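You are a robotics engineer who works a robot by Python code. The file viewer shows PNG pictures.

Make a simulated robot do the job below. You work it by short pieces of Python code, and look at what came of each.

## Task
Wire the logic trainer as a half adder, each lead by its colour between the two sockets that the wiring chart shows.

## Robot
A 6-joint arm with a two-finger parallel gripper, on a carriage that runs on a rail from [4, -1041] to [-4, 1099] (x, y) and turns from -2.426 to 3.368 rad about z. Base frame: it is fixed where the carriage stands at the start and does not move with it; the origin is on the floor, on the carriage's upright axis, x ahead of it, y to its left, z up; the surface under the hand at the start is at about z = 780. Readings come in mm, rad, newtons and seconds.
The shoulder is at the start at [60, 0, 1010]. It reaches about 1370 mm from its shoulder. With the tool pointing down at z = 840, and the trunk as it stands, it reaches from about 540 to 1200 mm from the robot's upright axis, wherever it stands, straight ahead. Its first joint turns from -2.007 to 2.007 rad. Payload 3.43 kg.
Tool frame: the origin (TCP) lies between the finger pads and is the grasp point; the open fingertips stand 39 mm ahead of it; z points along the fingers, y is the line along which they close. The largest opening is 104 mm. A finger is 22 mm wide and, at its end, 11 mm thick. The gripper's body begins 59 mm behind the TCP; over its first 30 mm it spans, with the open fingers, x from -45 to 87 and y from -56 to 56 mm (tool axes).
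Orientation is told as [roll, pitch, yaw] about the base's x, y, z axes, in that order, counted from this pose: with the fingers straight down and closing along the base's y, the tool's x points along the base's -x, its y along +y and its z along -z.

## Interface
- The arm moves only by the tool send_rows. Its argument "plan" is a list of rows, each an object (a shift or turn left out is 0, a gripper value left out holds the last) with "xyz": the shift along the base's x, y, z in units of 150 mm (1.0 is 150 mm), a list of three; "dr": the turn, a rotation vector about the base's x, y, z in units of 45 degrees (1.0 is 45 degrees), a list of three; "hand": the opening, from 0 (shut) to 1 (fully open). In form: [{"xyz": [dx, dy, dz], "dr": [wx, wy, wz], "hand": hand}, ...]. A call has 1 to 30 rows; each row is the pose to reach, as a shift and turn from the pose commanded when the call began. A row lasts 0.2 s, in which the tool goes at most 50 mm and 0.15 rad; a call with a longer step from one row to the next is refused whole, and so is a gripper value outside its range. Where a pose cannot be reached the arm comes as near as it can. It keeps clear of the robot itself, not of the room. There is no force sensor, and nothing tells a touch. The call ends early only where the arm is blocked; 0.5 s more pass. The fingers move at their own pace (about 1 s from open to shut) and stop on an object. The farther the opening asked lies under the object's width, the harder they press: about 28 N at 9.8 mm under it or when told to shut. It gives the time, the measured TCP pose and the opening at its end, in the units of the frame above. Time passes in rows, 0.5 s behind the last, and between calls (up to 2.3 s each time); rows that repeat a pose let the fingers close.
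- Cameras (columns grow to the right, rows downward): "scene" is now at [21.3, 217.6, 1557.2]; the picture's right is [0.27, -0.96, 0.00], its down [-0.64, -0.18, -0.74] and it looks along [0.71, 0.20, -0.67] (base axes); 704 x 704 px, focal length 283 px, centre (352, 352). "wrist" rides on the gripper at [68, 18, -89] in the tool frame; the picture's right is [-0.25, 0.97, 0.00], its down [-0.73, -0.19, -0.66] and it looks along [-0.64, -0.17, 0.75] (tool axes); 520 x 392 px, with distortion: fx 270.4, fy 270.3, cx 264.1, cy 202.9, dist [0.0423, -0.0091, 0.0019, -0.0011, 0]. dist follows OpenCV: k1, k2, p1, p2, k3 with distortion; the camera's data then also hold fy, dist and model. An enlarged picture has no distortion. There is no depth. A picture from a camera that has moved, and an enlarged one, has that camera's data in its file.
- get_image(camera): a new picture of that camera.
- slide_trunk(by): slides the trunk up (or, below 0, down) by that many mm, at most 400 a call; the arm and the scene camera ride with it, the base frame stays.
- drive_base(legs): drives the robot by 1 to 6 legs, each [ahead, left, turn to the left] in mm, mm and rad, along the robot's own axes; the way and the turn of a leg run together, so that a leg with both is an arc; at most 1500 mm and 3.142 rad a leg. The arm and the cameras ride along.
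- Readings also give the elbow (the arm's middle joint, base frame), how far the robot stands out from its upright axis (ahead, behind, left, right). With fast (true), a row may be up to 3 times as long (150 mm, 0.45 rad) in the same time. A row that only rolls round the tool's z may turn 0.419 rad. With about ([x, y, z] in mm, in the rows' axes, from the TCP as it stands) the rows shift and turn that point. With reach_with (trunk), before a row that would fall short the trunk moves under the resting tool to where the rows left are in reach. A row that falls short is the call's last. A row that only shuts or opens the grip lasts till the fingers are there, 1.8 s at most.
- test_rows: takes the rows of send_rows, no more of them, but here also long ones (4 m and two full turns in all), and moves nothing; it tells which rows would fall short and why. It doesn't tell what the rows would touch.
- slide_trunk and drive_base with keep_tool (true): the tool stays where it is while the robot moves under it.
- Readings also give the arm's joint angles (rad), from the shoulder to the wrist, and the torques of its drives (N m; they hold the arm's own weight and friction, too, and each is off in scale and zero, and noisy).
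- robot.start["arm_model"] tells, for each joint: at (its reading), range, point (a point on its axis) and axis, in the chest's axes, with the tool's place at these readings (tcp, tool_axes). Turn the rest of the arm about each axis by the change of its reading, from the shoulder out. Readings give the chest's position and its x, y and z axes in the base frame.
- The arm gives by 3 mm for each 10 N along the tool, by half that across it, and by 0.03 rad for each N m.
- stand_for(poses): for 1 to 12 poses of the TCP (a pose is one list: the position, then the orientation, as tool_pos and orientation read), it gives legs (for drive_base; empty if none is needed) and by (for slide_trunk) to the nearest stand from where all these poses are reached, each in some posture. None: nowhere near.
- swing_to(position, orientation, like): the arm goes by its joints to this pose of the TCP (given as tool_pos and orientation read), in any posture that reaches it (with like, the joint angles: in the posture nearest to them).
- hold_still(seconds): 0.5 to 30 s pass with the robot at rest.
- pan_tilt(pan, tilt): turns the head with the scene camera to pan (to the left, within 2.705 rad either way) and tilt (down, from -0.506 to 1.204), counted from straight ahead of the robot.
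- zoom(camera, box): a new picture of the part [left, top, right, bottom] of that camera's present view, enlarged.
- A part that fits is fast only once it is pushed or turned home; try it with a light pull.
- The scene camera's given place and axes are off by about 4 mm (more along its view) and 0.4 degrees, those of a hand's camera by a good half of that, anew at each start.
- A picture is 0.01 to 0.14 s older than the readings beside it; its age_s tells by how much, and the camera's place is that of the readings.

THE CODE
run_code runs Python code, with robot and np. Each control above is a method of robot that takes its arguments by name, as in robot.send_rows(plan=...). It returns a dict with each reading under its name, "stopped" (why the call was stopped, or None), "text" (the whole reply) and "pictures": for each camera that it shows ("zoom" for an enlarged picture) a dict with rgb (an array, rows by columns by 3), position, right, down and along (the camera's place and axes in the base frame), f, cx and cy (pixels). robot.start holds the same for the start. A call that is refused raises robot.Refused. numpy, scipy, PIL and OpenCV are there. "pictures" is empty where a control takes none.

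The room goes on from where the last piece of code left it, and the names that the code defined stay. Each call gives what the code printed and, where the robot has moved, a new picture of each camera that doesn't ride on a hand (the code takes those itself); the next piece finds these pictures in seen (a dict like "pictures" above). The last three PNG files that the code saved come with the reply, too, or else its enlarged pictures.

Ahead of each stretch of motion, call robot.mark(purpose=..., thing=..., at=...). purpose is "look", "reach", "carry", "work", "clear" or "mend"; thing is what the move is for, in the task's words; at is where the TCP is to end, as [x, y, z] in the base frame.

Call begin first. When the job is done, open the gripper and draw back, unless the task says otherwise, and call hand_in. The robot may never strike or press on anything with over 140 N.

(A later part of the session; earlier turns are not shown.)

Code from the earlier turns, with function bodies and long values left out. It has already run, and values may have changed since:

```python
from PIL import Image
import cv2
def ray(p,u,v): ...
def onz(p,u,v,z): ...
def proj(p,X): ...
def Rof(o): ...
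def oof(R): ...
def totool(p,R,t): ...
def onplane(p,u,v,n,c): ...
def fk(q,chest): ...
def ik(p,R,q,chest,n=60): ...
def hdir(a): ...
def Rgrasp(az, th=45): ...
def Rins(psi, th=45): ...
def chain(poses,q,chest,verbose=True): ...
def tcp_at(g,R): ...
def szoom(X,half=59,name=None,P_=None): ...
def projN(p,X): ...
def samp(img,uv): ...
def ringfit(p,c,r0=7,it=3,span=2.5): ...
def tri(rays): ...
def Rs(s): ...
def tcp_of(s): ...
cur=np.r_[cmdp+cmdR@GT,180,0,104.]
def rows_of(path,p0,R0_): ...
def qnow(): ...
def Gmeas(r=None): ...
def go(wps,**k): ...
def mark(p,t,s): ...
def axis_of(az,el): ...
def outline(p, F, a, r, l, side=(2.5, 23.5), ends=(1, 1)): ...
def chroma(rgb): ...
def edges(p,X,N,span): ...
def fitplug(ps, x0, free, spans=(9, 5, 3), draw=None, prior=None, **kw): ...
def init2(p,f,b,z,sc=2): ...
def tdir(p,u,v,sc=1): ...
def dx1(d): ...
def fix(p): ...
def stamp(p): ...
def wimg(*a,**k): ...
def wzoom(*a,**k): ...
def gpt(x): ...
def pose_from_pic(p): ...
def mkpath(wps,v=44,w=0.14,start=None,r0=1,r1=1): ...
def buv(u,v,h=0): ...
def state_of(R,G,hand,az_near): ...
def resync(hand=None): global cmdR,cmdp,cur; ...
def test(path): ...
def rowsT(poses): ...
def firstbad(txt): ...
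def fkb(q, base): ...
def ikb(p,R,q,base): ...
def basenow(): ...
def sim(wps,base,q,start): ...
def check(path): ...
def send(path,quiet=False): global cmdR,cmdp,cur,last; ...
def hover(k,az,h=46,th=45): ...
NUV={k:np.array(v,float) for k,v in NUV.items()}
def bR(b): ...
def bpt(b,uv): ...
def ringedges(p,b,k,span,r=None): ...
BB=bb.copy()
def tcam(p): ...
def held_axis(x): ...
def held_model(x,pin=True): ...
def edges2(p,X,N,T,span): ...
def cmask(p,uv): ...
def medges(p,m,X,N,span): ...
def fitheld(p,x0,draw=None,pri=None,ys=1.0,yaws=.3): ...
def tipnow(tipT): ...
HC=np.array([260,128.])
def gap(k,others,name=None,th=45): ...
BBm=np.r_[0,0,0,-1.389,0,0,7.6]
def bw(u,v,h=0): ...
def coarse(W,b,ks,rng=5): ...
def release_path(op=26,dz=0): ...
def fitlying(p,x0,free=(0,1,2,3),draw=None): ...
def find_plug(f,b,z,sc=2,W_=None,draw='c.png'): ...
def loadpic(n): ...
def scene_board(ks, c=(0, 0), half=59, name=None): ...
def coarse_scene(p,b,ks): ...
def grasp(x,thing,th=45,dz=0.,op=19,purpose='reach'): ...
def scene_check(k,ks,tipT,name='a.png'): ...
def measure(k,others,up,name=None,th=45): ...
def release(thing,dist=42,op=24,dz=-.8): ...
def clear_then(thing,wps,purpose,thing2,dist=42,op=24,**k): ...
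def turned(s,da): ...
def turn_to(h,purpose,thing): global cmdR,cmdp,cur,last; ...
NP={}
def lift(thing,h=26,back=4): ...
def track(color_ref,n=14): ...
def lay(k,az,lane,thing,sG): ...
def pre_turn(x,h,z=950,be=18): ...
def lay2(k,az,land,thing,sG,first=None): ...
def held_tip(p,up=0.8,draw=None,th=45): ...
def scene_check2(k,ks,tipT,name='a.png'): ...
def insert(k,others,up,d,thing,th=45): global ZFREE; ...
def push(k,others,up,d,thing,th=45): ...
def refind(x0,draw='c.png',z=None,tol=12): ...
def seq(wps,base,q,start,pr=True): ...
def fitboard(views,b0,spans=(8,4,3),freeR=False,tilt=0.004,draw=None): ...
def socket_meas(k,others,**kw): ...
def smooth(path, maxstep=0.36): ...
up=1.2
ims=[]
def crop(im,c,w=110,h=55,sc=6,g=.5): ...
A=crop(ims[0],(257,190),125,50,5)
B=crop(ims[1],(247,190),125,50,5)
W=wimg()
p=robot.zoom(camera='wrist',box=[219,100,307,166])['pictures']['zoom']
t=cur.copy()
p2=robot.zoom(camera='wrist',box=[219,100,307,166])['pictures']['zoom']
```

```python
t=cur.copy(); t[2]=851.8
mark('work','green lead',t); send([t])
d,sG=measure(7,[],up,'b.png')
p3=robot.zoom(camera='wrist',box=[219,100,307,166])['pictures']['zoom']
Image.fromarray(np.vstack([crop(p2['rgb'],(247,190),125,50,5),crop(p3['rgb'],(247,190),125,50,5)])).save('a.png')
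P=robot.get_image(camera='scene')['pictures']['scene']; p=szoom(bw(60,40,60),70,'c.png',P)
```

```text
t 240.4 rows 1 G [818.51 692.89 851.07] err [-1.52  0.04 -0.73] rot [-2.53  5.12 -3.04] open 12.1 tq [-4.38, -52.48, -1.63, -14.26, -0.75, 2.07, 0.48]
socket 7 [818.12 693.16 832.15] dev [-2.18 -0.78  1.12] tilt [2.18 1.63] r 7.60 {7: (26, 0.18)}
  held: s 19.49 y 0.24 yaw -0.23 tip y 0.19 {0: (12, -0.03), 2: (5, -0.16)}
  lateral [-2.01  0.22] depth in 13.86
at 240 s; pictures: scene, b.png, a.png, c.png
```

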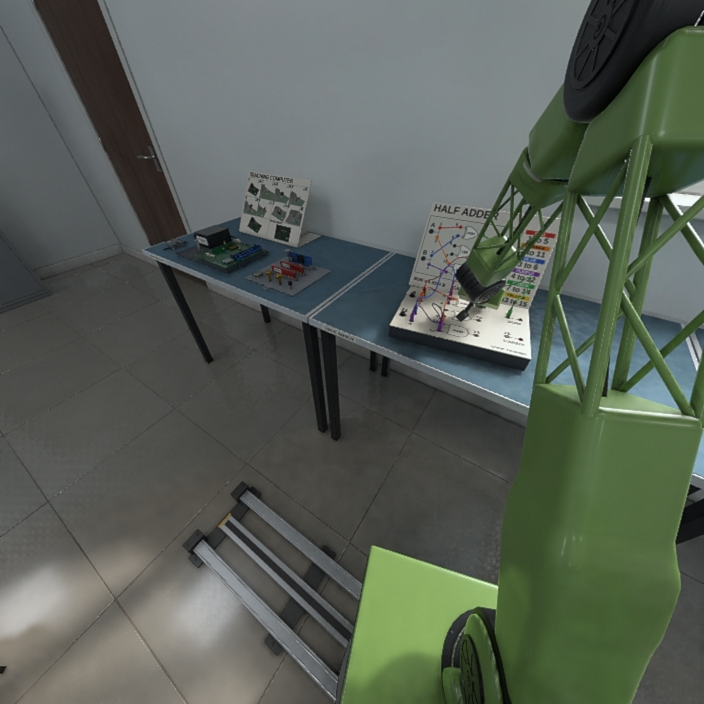

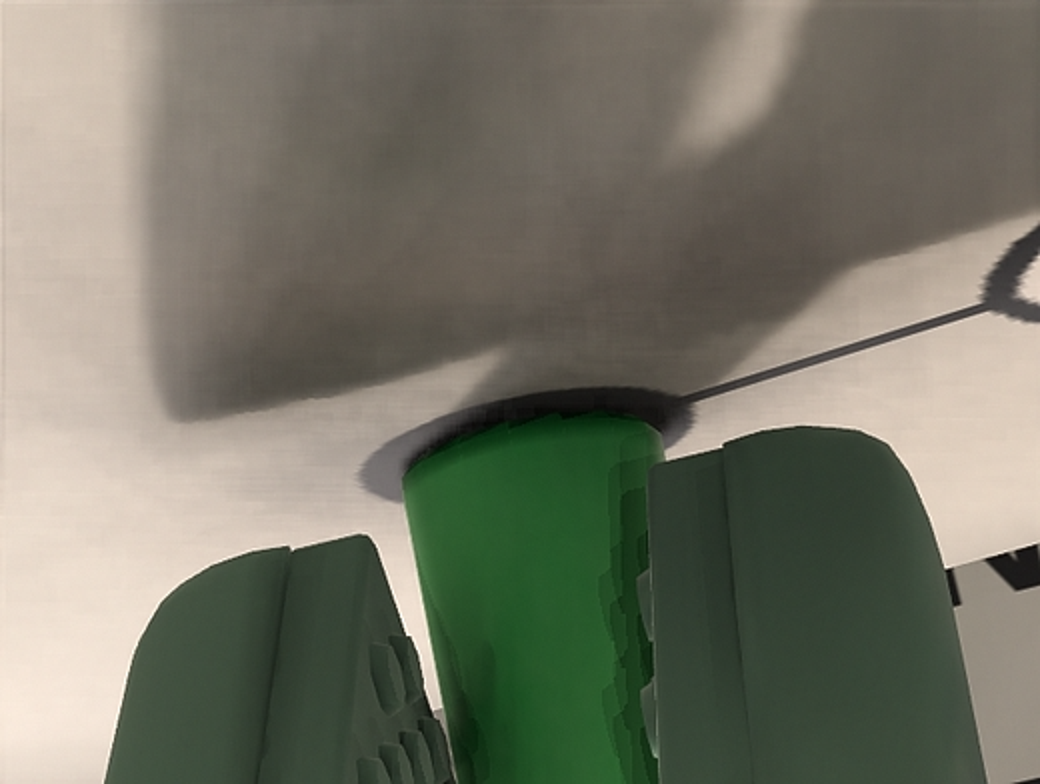

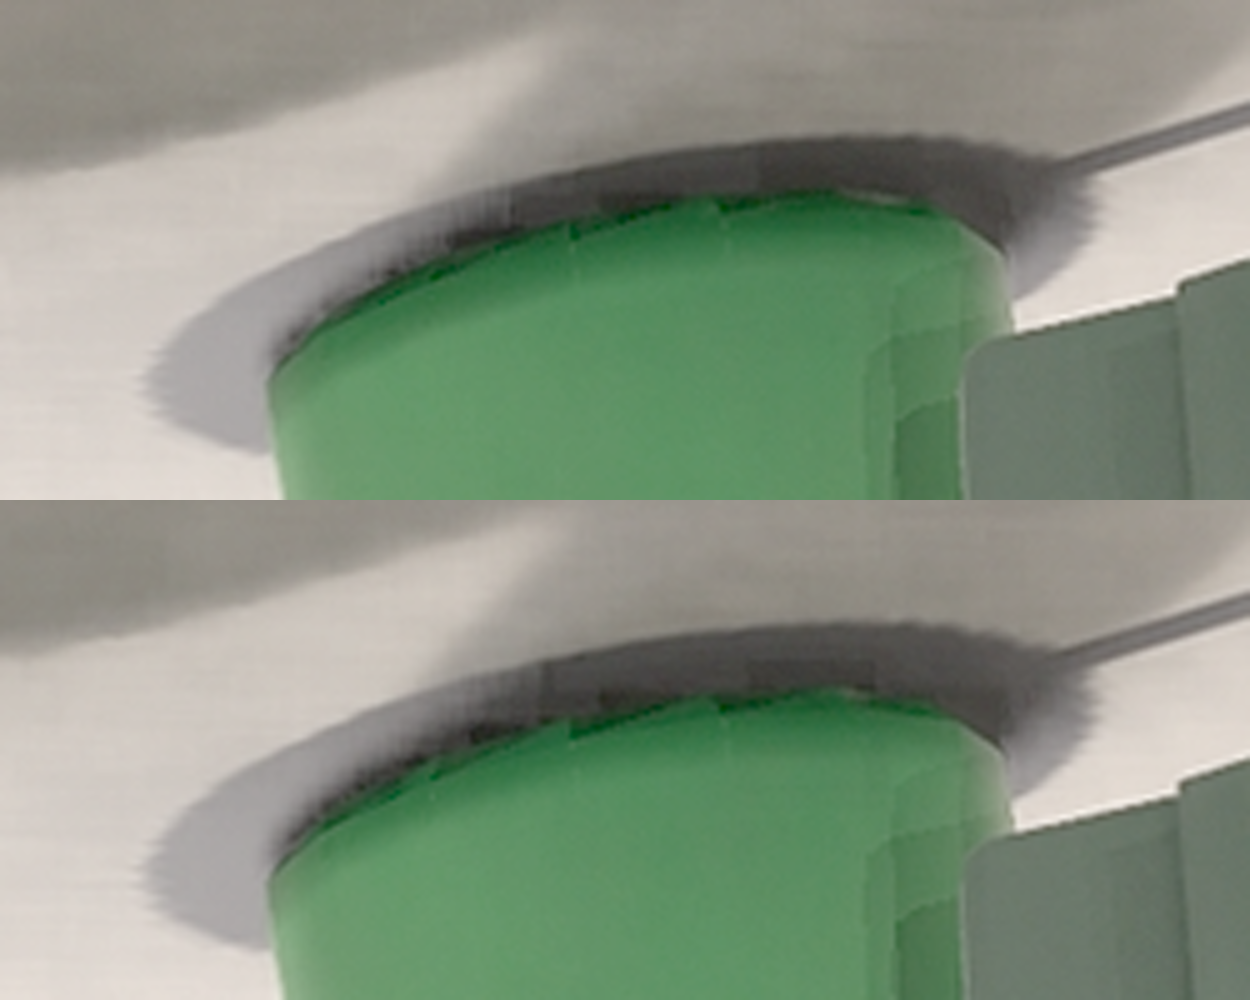

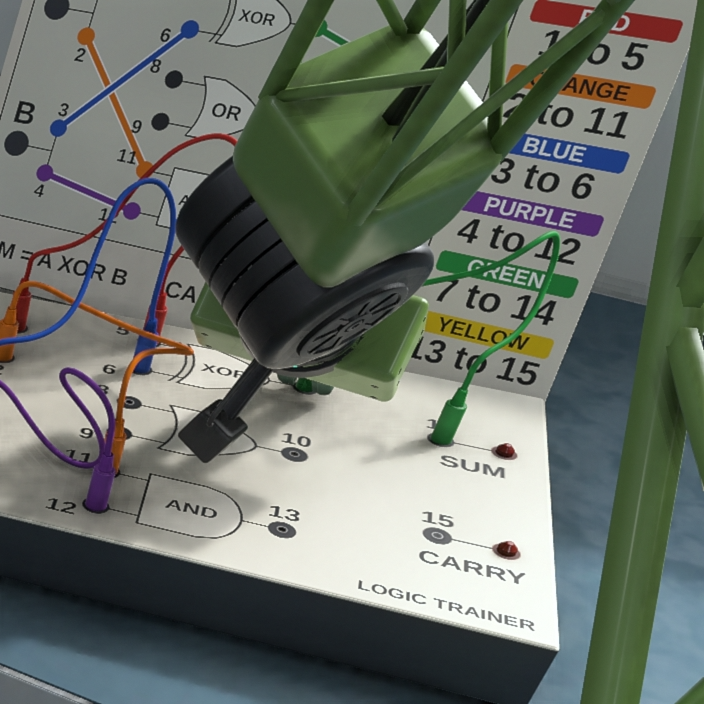

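```python
xY=NP['yellow'].copy(); H1=0.11
pt=pre_turn(xY,H1,z=930,be=20); print(pt)
s,back=release('green lead',42,24)
wps=[back,[*bw(62,-5,100),172,-32,26],[*bw(140,-60,112),178,-5,26],pt]
path=np.vstack([[s],mkpath(wps,start=s,r0=2,r1=2)]); print(check(path))
def show(path,b=None):
    q=qnow(); b=basenow() if b is None else b
    for p_ in path:
        q,e=ikb(tcp_of(p_),Rs(p_),q,b); R=Rs(p_); tp=tcp_of(p_)
        print(np.round(p_,0),q.round(2),'G',((p_[:3]-BBm[:3])@bR(BBm)).round(0),'cam',((tp+R@[68,18,-89]-BBm[:3])@bR(BBm)).round(0))
show(path)
b=np.array(basenow()); b[2]=H1
show(np.array([[*gpt(xY)[:2],950,178,20,26],[*gpt(xY),178,45,26],[*gpt(xY)[:2],950,178,10,0]]),b)
```

```text
[660.48 484.21 930.   189.79  20.    26.  ]
{'n': 14, 'margin': array([1.76, 0.62, 0.43, 0.73, 0.79, 0.5 ]), 'q1': (np.float64(-0.16), np.float64(0.2)), 'q6': np.float64(0.37), 'step': array([0.05, 0.06, 0.04, 0.54, 0.13, 0.51])}
[820. 693. 851. 178. -48.  24.] [-0.13  0.5   2.09 -2.13  0.41  2.51] G [51. 77. 21.] cam [  6. -46.  38.]
[810. 694. 860. 178. -48.  24.] [-0.14  0.49  2.11 -2.1   0.41  2.49] G [49. 67. 30.] cam [  3. -56.  47.]
[790. 694. 879. 178. -48.  24.] [-0.15  0.45  2.13 -2.05  0.41  2.44] G [45. 48. 48.] cam [ -1. -75.  65.]
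[765. 687. 907. 176. -43.  25.] [-0.16  0.39  2.12 -1.65  0.37  2.07] G [47. 22. 76.] cam [ -3. -97. 104.]
[749. 675. 924. 173. -36.  26.] [-0.15  0.35  2.07 -1.1   0.37  1.57] G [56.  4. 94.] cam [   1. -108.  137.]
[735. 659. 933. 172. -29.  26.] [-0.12  0.32  2.04 -0.67  0.43  1.13] G [ 69. -13. 103.] cam [  15. -119.  161.]
[723. 638. 938. 173. -21.  26.] [-0.07  0.31  2.02 -0.36  0.51  0.78] G [ 88. -28. 107.] cam [  39. -127.  180.]
[714. 613. 941. 175. -14.  26.] [-0.01  0.31  1.99 -0.17  0.63  0.53] G [110. -42. 110.] cam [  67. -132.  196.]
[704. 588. 942. 177.  -7.  26.] [ 0.04  0.31  1.96 -0.06  0.75  0.35] G [134. -56. 112.] cam [  96. -137.  209.]
[693. 563. 942. 180.   0.  26.] [0.09 0.32 1.94 0.   0.88 0.23] G [157. -71. 112.] cam [ 125. -141.  219.]
[682. 537. 940. 183.   7.  26.] [0.13 0.34 1.92 0.02 1.   0.12] G [180. -87. 109.] cam [ 154. -145.  225.]
[671. 511. 936. 186.  14.  26.] [0.17 0.36 1.9  0.01 1.12 0.03] G [ 203. -102.  105.] cam [ 182. -148.  227.]
[664. 493. 932. 189.  18.  26.] [ 0.19  0.38  1.9  -0.01  1.18 -0.02] G [ 220. -112.  102.] cam [ 200. -150.  227.]
[660. 484. 930. 190.  20.  26.] [ 0.2   0.38  1.89 -0.02  1.21 -0.05] G [ 228. -118.  100.] cam [ 209. -151.  226.]
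[639. 351. 950. 178.  20.  26.] [ 0.2   0.34  1.92 -0.02  1.23 -0.05] G [ 355. -163.  120.] cam [ 330. -192.  246.]
[639. 351. 786. 178.  45.  26.] [ 0.19  0.65  1.92 -0.04  1.36 -0.03] G [ 355. -163.  -45.] cam [ 342. -137.   84.]
[639. 351. 950. 178.  10.   0.] [ 0.2   0.28  1.99 -0.01  1.04 -0.05] G [ 355. -163.  120.] cam [ 326. -213.  238.]
at 240 s; pictures: none, as the robot has not moved
```

```python
H1=0.08; pt=pre_turn(xY,H1,z=925,be=22); print(pt)
wps=[back,[*bw(62,-5,100),172,-32,26],[*bw(135,-58,110),179,-4,26],pt]
raw=np.vstack([[s],mkpath(wps,start=s,r0=2,r1=2)]); raw[:3,5]=24
path=np.vstack([[s],smooth(raw)[1:]]); path[0]=s; path[:4,5]=24; path[4:,5]=26
print(check(path)); print(path[:5].round(1))
assert np.linalg.norm(path[1,:3]-s[:3])<20
mark('clear','green lead',path[3]); send(path[:4])
mark('reach','yellow lead',path[-1]); send(path[4:])
turn_to(H1,'reach','yellow lead')
W=wimg('a.png')
```

```text
[657.68 504.03 925.   191.51  22.    26.  ]
{'n': 16, 'margin': array([1.79, 0.63, 0.44, 0.73, 0.77, 0.5 ]), 'q1': (np.float64(-0.16), np.float64(0.16)), 'q6': np.float64(0.36), 'step': array([0.05, 0.05, 0.03, 0.34, 0.13, 0.34])}
[[820.  692.8 851.  178.  -47.5  24. ]
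 [811.2 693.5 858.8 178.  -47.5  24. ]
 [793.  693.9 875.5 178.  -47.5  24. ]
 [772.2 689.7 898.6 176.5 -44.8  24. ]
 [759.2 683.3 913.8 174.5 -40.8  26. ]]
t 241.9 rows 4 G [771.69 692.02 899.27] err [-0.5   2.32  0.72] rot [-0.23 -3.6  -5.06] open 24.3 tq [-3.38, -47.53, -1.75, -14.38, 0.23, 0.54, -0.1]
t 245.0 rows 12 G [658.33 504.81 924.66] err [ 0.65  0.77 -0.34] rot [-0.91 -0.16  0.54] open 26.3 tq [-3.57, -46.93, -1.97, -13.92, 0.39, 0.56, -0.12]
t 246.3 base [ -1.4  400.8    0.08 792.3 ] G [663.72 349.18 925.   178.17  22.    26.  ] err [ 1.    1.02 -1.24] rot [-0.93  0.06 -3.63] open 26.3
at 246 s; pictures: scene, a.png
```

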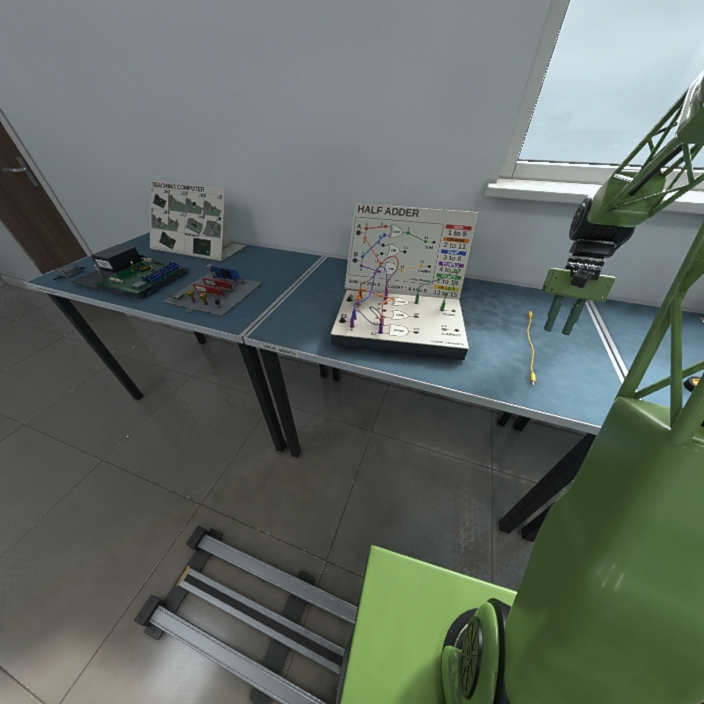

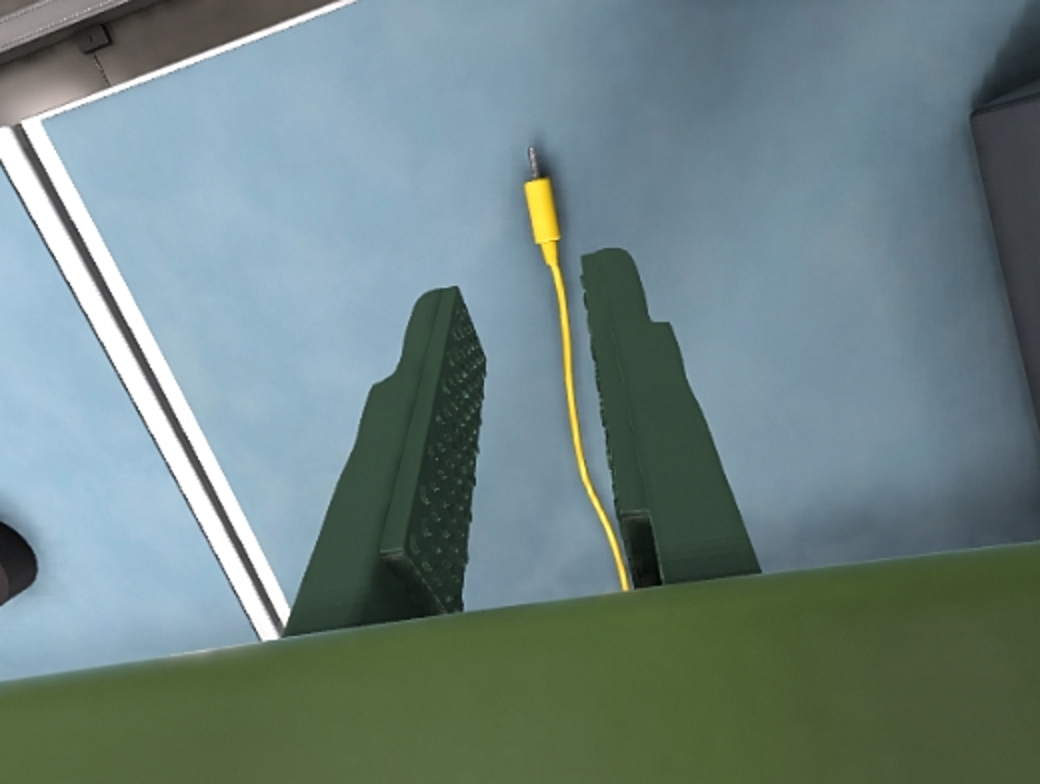

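```python
p=szoom(bw(0,0,40),70,'b.png')
x=refind(init2(W,(537,181),(547,240),786.5),'c.png',z=786.5); print(x)
assert np.linalg.norm(x[:2]-xY[:2])<6
pre=[*(gpt(x)+[0,0,22]),x[3],45,25]
path=mkpath([[*(gpt(x)+hdir(x[3]+180)*8+[0,0,65]),x[3],40,25],pre],r0=1,r1=2); print(check(path))
mark('reach','yellow lead',pre); send(path)
x=refind(x,'a.png'); print(x,gpt(x))
```

```text
plug [618.82 349.95 786.5  176.15   0.     5.94  26.  ] res 0.09 n 40 uv [ 352.21 -182.87  -43.8 ]
[618.82 349.95 786.5  176.15   0.     6.    26.  ]
{'n': 5, 'margin': array([1.78, 0.74, 0.66, 2.84, 0.6 , 2.97]), 'q1': (np.float64(0.17), np.float64(0.17)), 'q6': np.float64(1.28), 'step': array([0.  , 0.07, 0.01, 0.  , 0.07, 0.01])}
t 247.7 rows 5 G [640.15 349.94 806.79] err [ 0.68  1.38 -1.71] rot [-1.23  2.69 -2.4 ] open 25.0 tq [-4.87, -55.34, 0.06, -11.61, 0.52, 0.85, -0.02]
plug [619.34 348.78 787.39 176.15   0.     6.    26.  ] res 0.07 n 40 uv [ 353.46 -182.57  -42.91]
[619.34 348.78 787.39 176.15   0.     6.    26.  ] [639.99 347.39 787.39]
at 248 s; pictures: scene, b.png, c.png, a.png
```

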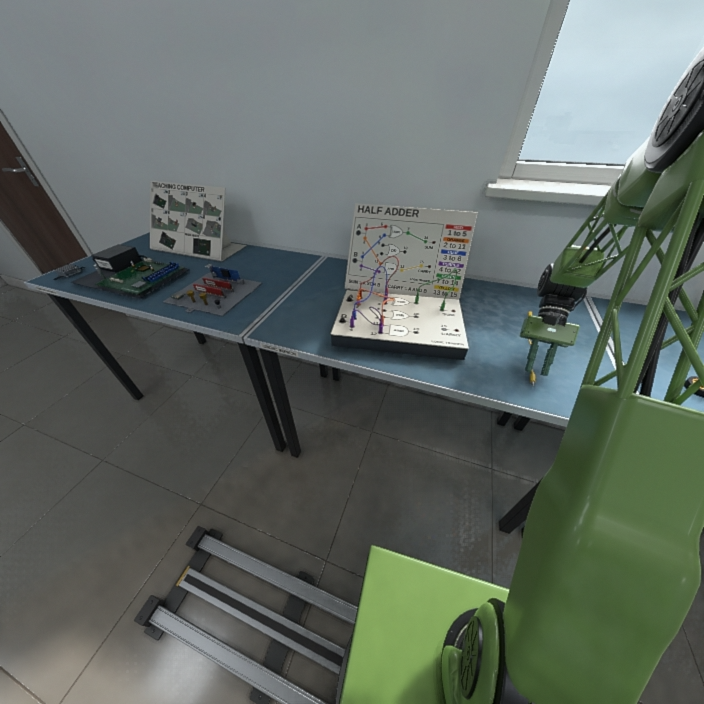

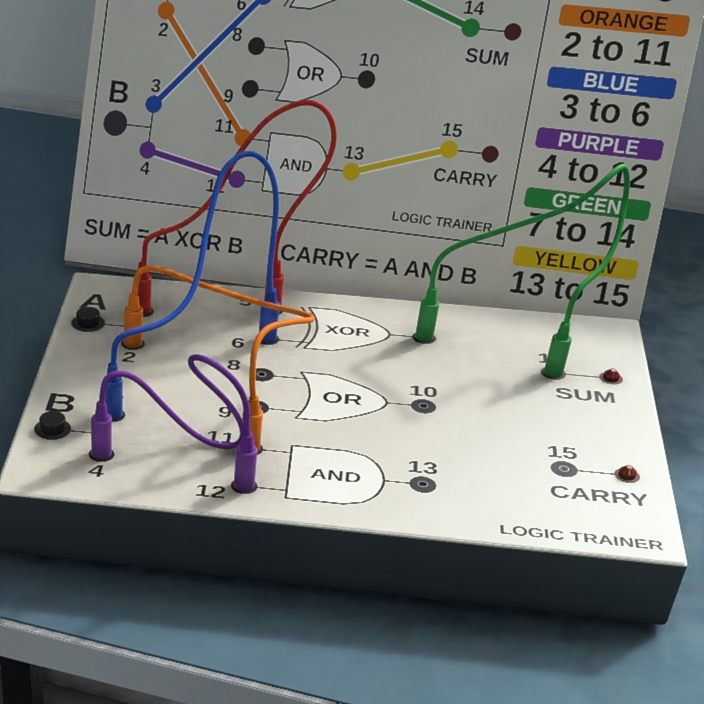

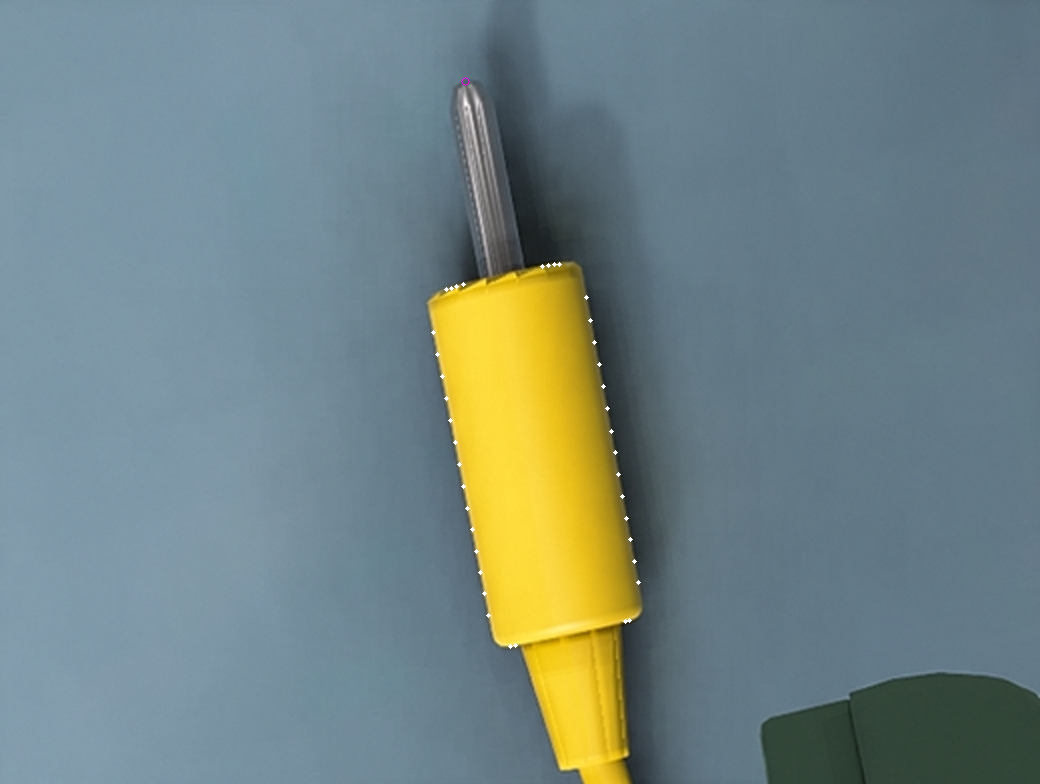

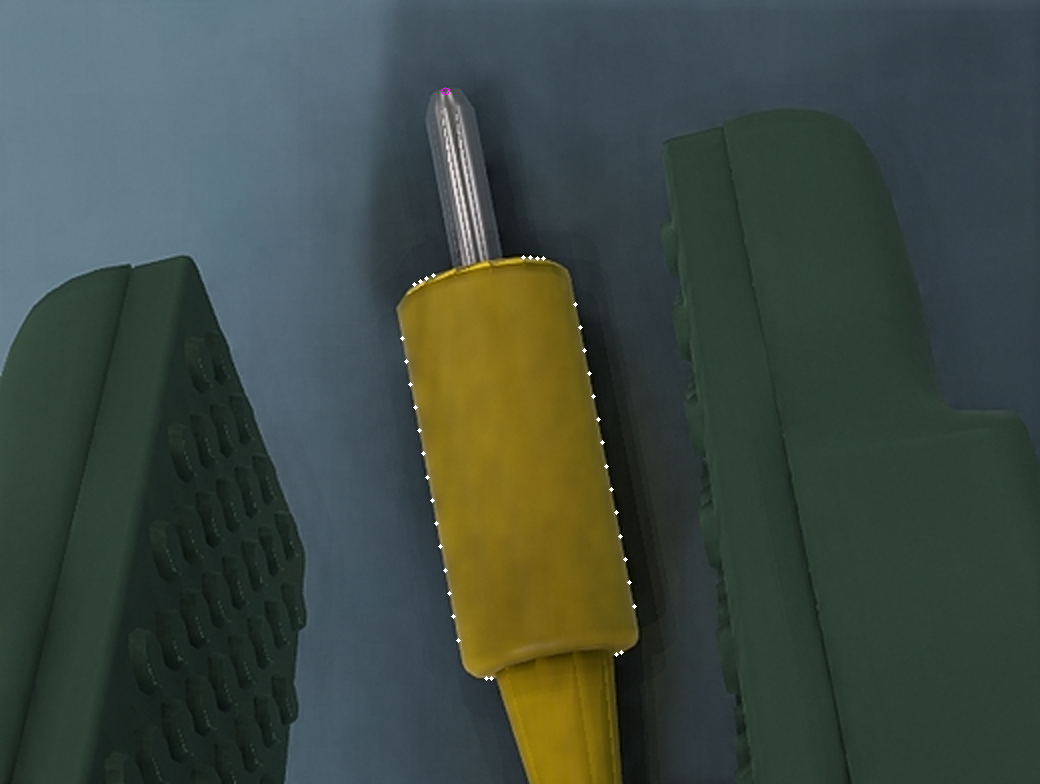

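```python
grasp(x,'yellow lead',dz=-1.5)
tipT,sG=lift('yellow lead')
print(tipT,sG)
```

```text
t 249.4 rows 5 G [642.58 349.26 784.62] err [ 2.59  1.87 -1.27] rot [ 0.45  6.59 -1.86] open 11.7 tq [-3.6, -55.24, 0.16, -11.12, 0.21, 0.02, -0.28]
t 250.5 rows 3 G [645.59 348.24 810.72] err [ 1.61  1.12 -1.18] rot [-0.32  5.64 -1.15] open 11.7 tq [-5.5, -58.59, 0.31, -11.87, 0.33, 1.26, -0.02]
  held: s 21.56 y -0.02 yaw -0.76 tip y -0.21 {0: (12, 0.32), 1: (6, 0.69), 2: (8, 0.12), 4: (8, -0.02)}
[18.71 -0.21 42.93] 21.558133495369507
at 250 s; pictures: scene, a.png
```

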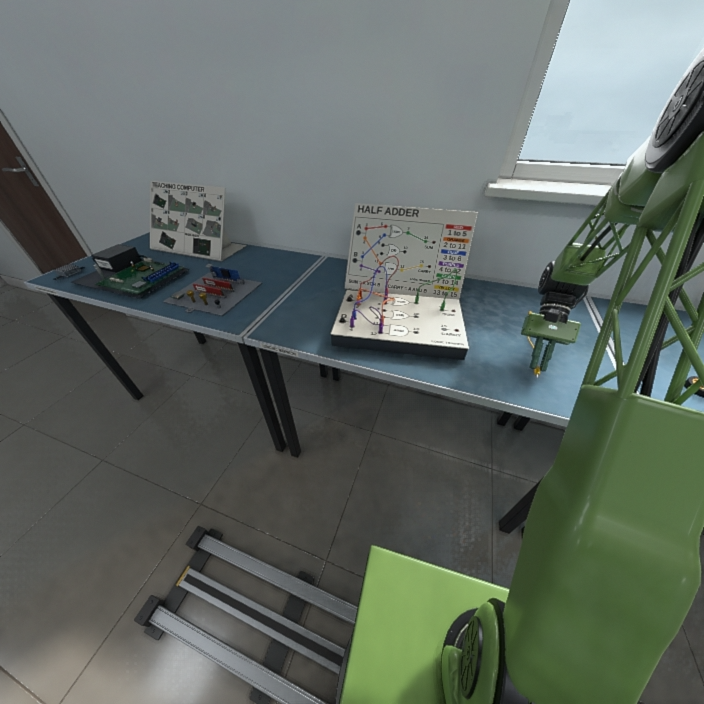

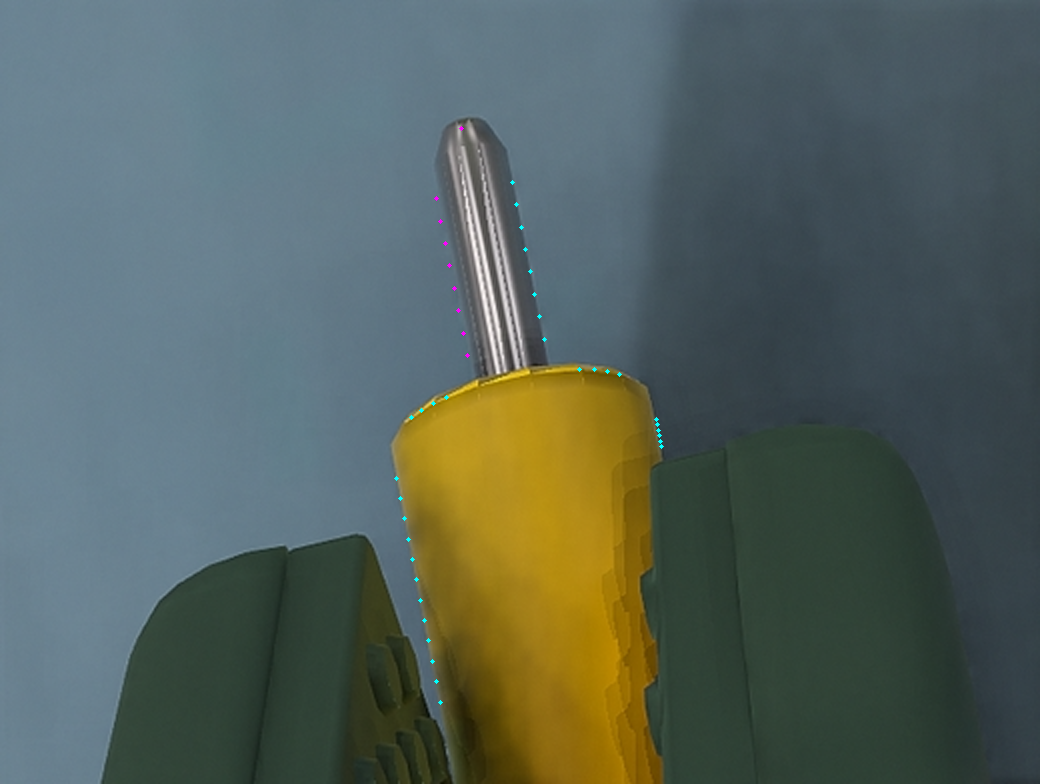

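```python
def q1of(s,h):
    b=np.array(basenow()); b[2]=h; s=np.array(s,float); q=qnow(); a=turned(cur,h-basenow()[2])
    for t in np.linspace(0,1,15): z=a+(s-a)*t; q,e=ikb(tcp_of(z),Rs(z),q,b)
    return q.round(2)
for h in (.30,.33):
    print(h)
    for az in (135,145,155,165): print(' 15',az,q1of([*bw(130,-52,21),az,-45,0],h), q1of([*(bw(130,-52,21)+hdir(az)*30+[0,0,30]),az,-45,0],h)[0])
    for G,az in (((825,395),315),((825,395),330),((810,380),305)): print(' pick',G,az,q1of([*G,786,az,45,0],h))
    for az in (165,175,185): print(' 13',az,q1of([*bw(50,-80,21),az,-45,0],h), q1of([*(bw(50,-80,21)+hdir(az)*30+[0,0,30]),az,-45,0],h)[0])
```

```text
0.3
 15 135 [-0.2   0.45  2.18 -1.33  0.78  2.42] -0.25
 15 145 [-0.19  0.43  2.24 -1.52  0.68  2.45] -0.23
 15 155 [-0.16  0.41  2.29 -1.75  0.59  2.51] -0.2
 15 165 [-0.12  0.39  2.33 -2.02  0.52  2.6 ] -0.16
 pick (825, 395) 315 [ 0.16  0.58  2.1  -1.69  0.6  -0.68]
 pick (825, 395) 330 [ 0.21  0.55  2.16 -2.1   0.49 -0.53]
 pick (810, 380) 305 [ 0.16  0.58  2.09 -1.51  0.68 -0.7 ]
 13 165 [-0.28  0.39  2.34 -1.84  0.58  2.56] -0.32
 13 175 [-0.24  0.37  2.38 -2.13  0.51  2.67] -0.27
 13 185 [-0.19  0.36  2.41 -2.47  0.46  2.81] -0.21
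0.33
 15 135 [-0.17  0.45  2.18 -1.33  0.77  2.42] -0.22
 15 145 [-0.15  0.43  2.24 -1.52  0.68  2.45] -0.2
 15 155 [-0.12  0.41  2.29 -1.75  0.59  2.51] -0.17
 15 165 [-0.09  0.39  2.34 -2.03  0.52  2.6 ] -0.12
 pick (825, 395) 315 [ 0.2   0.58  2.1  -1.69  0.6  -0.68]
 pick (825, 395) 330 [ 0.24  0.55  2.16 -2.1   0.49 -0.53]
 pick (810, 380) 305 [ 0.19  0.58  2.09 -1.51  0.68 -0.7 ]
 13 165 [-0.25  0.39  2.34 -1.85  0.58  2.56] -0.29
 13 175 [-0.2   0.37  2.38 -2.14  0.51  2.67] -0.24
 13 185 [-0.15  0.36  2.41 -2.48  0.46  2.82] -0.18
at 250 s; pictures: none, as the robot has not moved
```

```python
t=[648,368,935,168,5,0]
path=mkpath([[646,350,860,174,32,0],t],r0=1,r1=1); print(check(path))
mark('carry','yellow lead',t); send(path)
turn_to(0.29,'carry','yellow lead')
hov=[*bw(130,-52,sG+14+5.5),160,-45,0]
wps=[[*bw(175,-85,100),170,-18,0],[*bw(136,-57,70),162,-40,0],hov]
path=smooth(mkpath(wps,r0=1,r1=2,v=36)); print(check(path)); show(path)
P=robot.get_image(camera='scene')['pictures']['scene']; p=szoom([800,400,800],90,'a.png',P)
```

```text
{'n': 7, 'margin': array([1.78, 0.59, 0.53, 2.84, 0.63, 2.87]), 'q1': (np.float64(0.15), np.float64(0.17)), 'q6': np.float64(0.92), 'step': array([0.01, 0.06, 0.03, 0.01, 0.09, 0.04])}
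t 252.4 rows 7 G [649.45 369.12 932.74] err [ 1.45  1.12 -2.26] rot [-2.08 -4.94 -3.48] open 11.7 tq [-5.2, -38.61, -1.77, -15.93, 0.35, 0.25, -0.17]
t 253.8 base [ -1.5  400.8    0.29 792.3 ] G [640.12 506.23 935.   180.22   5.     0.  ] err [ 1.26  2.41 -0.39] rot [ 1.99 -0.26 -4.06] open 11.7
{'n': 11, 'margin': array([1.81, 0.56, 0.27, 1.06, 1.14, 0.54]), 'q1': (np.float64(-0.15), np.float64(0.14)), 'q6': np.float64(0.36), 'step': array([0.04, 0.03, 0.03, 0.29, 0.12, 0.33])}
[647. 510. 935. 179.   2.   0.] [0.14 0.27 2.04 0.01 0.86 0.17] G [ 200. -126.  105.] cam [ 168. -192.  215.]
[660. 519. 934. 176.  -4.   0.] [ 0.12  0.26  2.06 -0.02  0.75  0.26] G [ 193. -112.  104.] cam [ 156. -187.  206.]
[671. 529. 933. 173. -10.   0.] [ 0.09  0.25  2.09 -0.09  0.63  0.39] G [186. -99. 102.] cam [ 141. -182.  195.]
[681. 539. 931. 171. -16.   0.] [ 0.06  0.25  2.12 -0.22  0.52  0.58] G [177. -88. 101.] cam [ 126. -178.  182.]
[688. 551. 928. 168. -23.   0.] [ 0.02  0.25  2.15 -0.45  0.42  0.87] G [167. -78.  97.] cam [ 109. -174.  167.]
[693. 561. 923. 166. -28.   0.] [-0.02  0.26  2.18 -0.73  0.37  1.2 ] G [158. -72.  93.] cam [  94. -170.  153.]
[697. 570. 917. 165. -32.   0.] [-0.05  0.27  2.21 -1.02  0.36  1.52] G [150. -66.  87.] cam [  82. -167.  139.]
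[700. 578. 910. 163. -36.   0.] [-0.08  0.29  2.23 -1.31  0.38  1.85] G [143. -62.  80.] cam [  70. -164.  123.]
[704. 586. 898. 162. -41.   0.] [-0.12  0.32  2.26 -1.58  0.45  2.18] G [135. -56.  67.] cam [  59. -159.  100.]
[706. 591. 881. 161. -44.   0.] [-0.14  0.35  2.29 -1.74  0.51  2.38] G [131. -53.  50.] cam [  52. -156.   76.]
[707. 592. 871. 160. -45.   0.] [-0.15  0.37  2.3  -1.8   0.54  2.46] G [130. -52.  41.] cam [  49. -154.   64.]
at 254 s; pictures: scene, a.png
```

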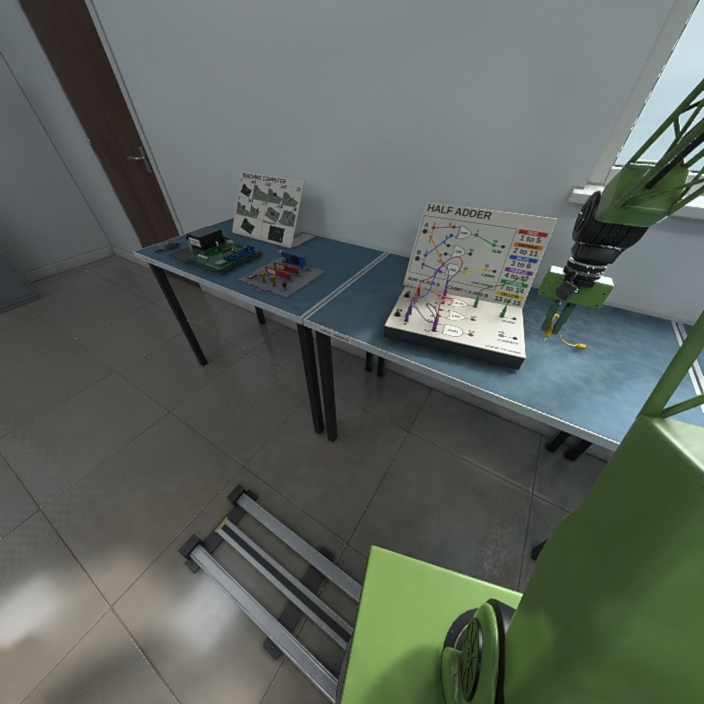

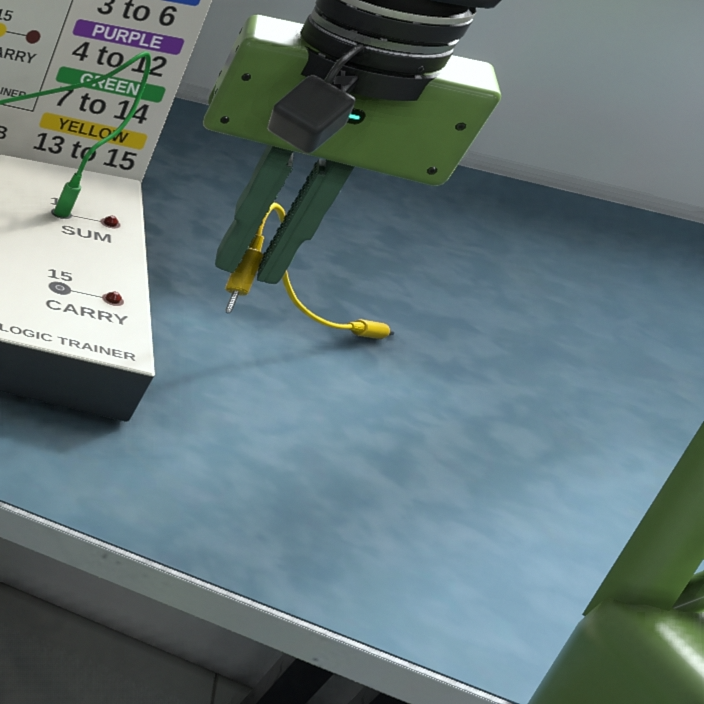

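```python
mark('carry','yellow lead',hov); send(path)
W=wimg('b.png')
up=1.5
d,sG=measure(15,[],up,'c.png')
tT,sG=held_tip(wzoom(HC,50),up)
scene_check2(15,[15,10,13],tT,'a.png')
```

```text
t 256.8 rows 11 G [708.63 594.52 871.4 ] err [1.27 2.35 0.04] rot [2.84 3.65 1.48] open 11.7 tq [-3.31, -41.99, -0.93, -13.95, 0.36, 0.68, 0.08]
socket 15 [704.55 591.44 831.16] dev [-1.53  1.62  0.89] tilt [ 3.43 -3.2 ] r 7.60 {15: (41, 0.18)}
  held: s 21.48 y 0.06 yaw -0.61 tip y -0.09 {0: (12, 0.28), 1: (6, 1.14), 2: (8, 0.01), 3: (8, 0.01), 4: (8, -0.01)}
  lateral [-1.23 -1.25] depth in -4.73
  held: s 21.47 y 0.06 yaw -0.62 tip y -0.09 {0: (12, 0.33), 1: (6, 1.14), 2: (8, -0.0), 3: (8, 0.03), 4: (8, 0.01)}
at 257 s; pictures: scene, b.png, c.png, a.png
```

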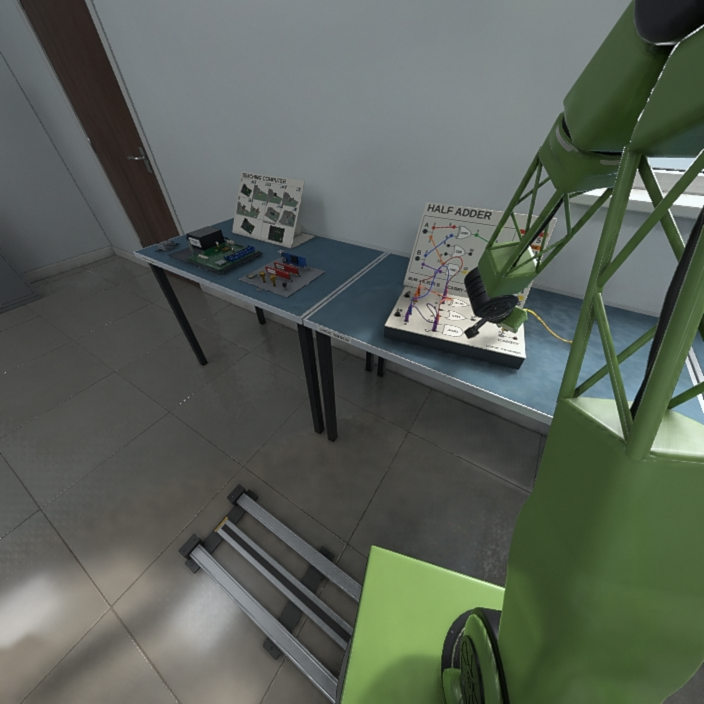

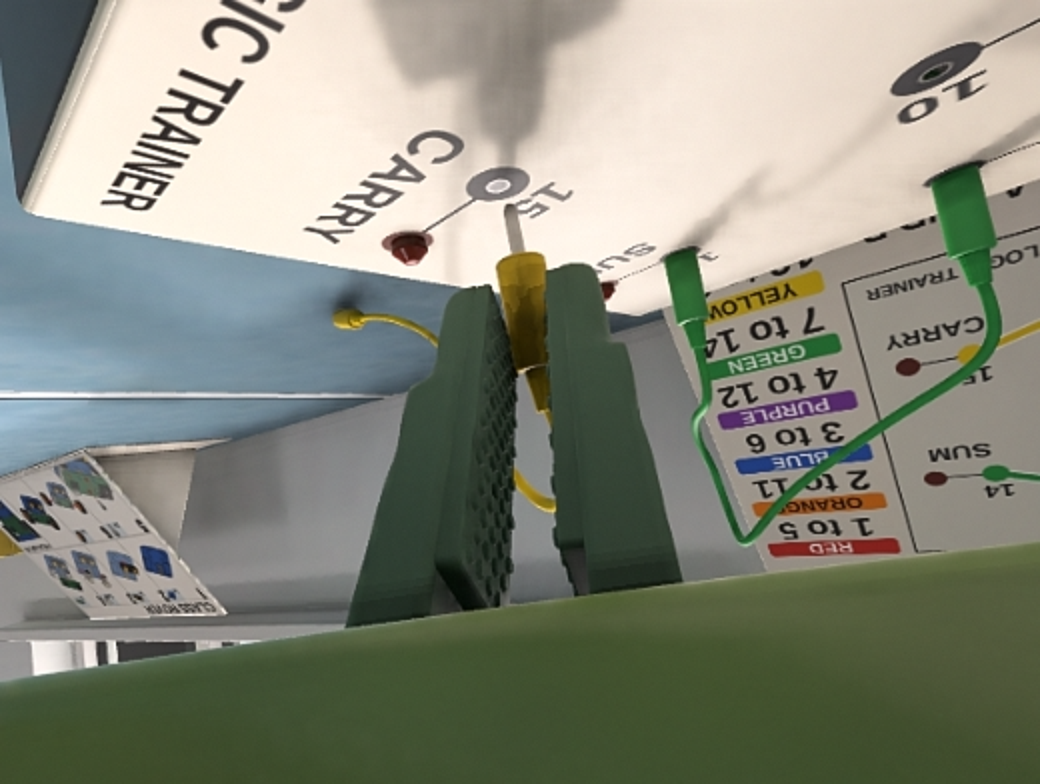

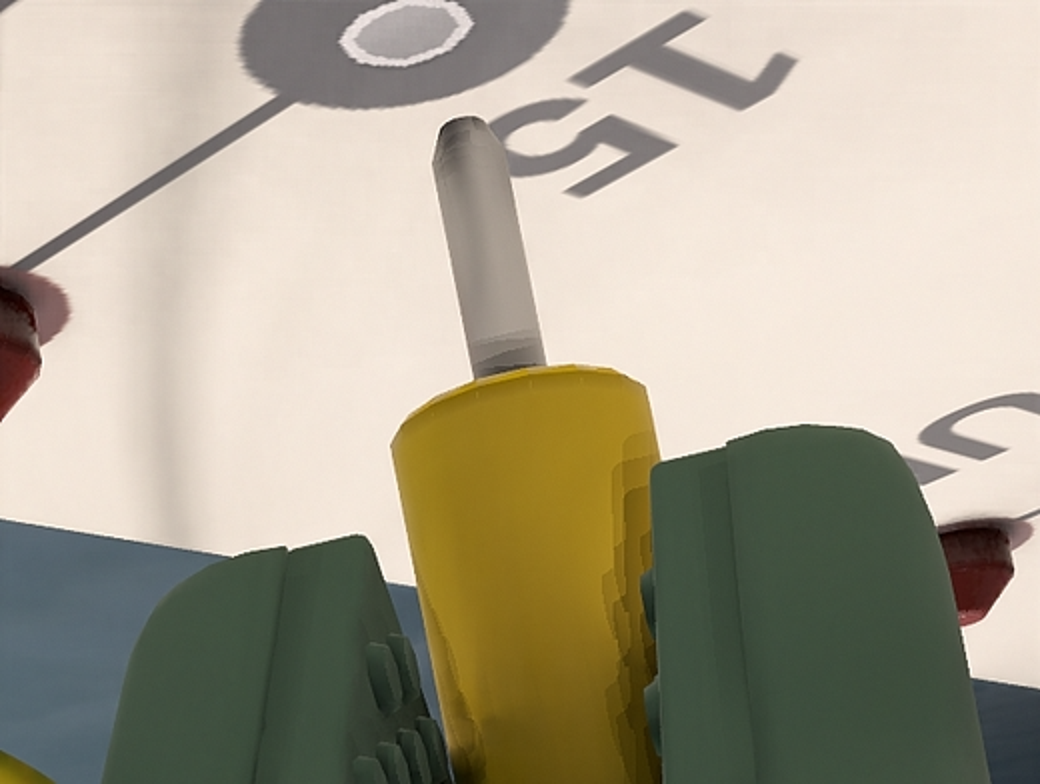

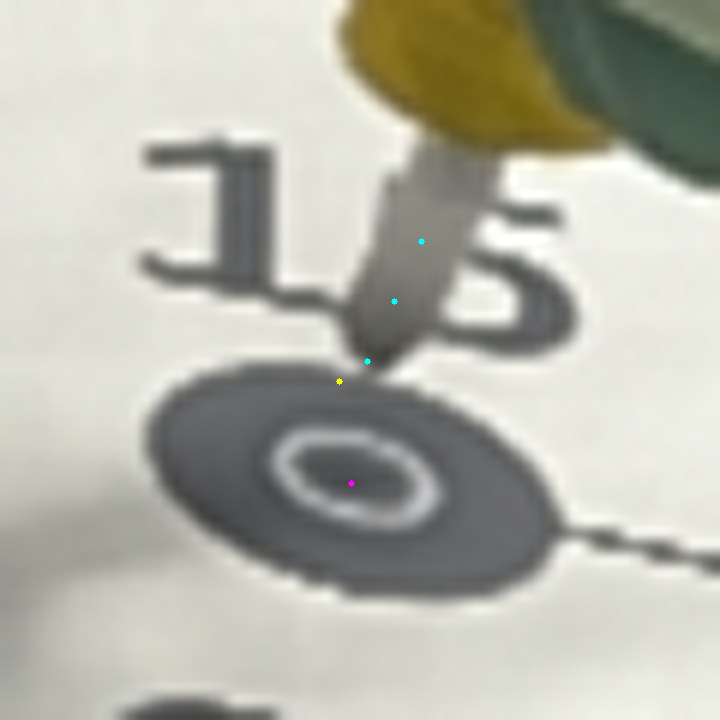

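```python
insert(15,[],up,d,'yellow lead')
p3=robot.zoom(camera='wrist',box=[219,95,307,161])['pictures']['zoom']
Image.fromarray(crop(p3['rgb'],(240,180),125,60,5)).save('c.png')
```

```text
t 258.2 rows 3 G [707.99 592.51 862.04] err [ 1.87  1.6  -0.89] rot [ 4.06 -5.33  0.73] open 11.7 tq [-5.3, -40.84, -0.68, -10.14, 0.68, 0.31, -0.55]
socket 15 [704.98 591.41 831.17] dev [-0.51  0.85 -0.02] tilt [ 1.26 -2.44] r 7.60 {15: (37, 0.22)}
  held: s 21.48 y 0.07 yaw -0.63 tip y -0.09 {0: (12, 0.32), 1: (6, 1.15), 2: (8, -0.04), 3: (8, -0.08), 4: (8, 0.09)}
  lateral [ 0.1  -0.08] depth in 3.73
t 259.2 rows 4 G [706.64 591.78 852.57] err [0.51 0.86 3.06] rot [  1.63 -11.89  -0.25] open 11.7 tq [-6.9, -34.92, -1.02, -9.59, 0.71, -1.32, -0.22]
socket 15 [704.45 591.64 827.99] dev [-2.39  0.34  0.76] tilt [-0.24 -1.35] r 7.60 {15: (20, 0.14)}
  held: s 21.45 y 0.02 yaw -0.96 tip y -0.22 {0: (12, 0.26), 1: (6, 1.15), 2: (8, -0.05)}
  lateral [-0.62  0.36] depth in 13.95
overtravel 3.2
t 259.6 rows 1 G [706.81 591.73 852.56] err [ 0.68  0.81 -1.41] rot [ 4.38 -6.51  1.44] open 11.7 tq [-4.77, -44.87, 1.02, -11.85, 0.51, 0.94, 0.21]
socket 15 [704.26 591.75 832.51] dev [-2.41  0.4   0.8 ] tilt [ 0.75 -0.1 ] r 7.60 {15: (20, 0.16)}
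  held: s 21.49 y 0.05 yaw -0.77 tip y -0.14 {0: (12, 0.18), 1: (6, 1.2), 2: (8, 0.05)}
  lateral [-0.63  0.3 ] depth in 14.03
at 260 s; pictures: scene, a.png, b.png, c.png
```

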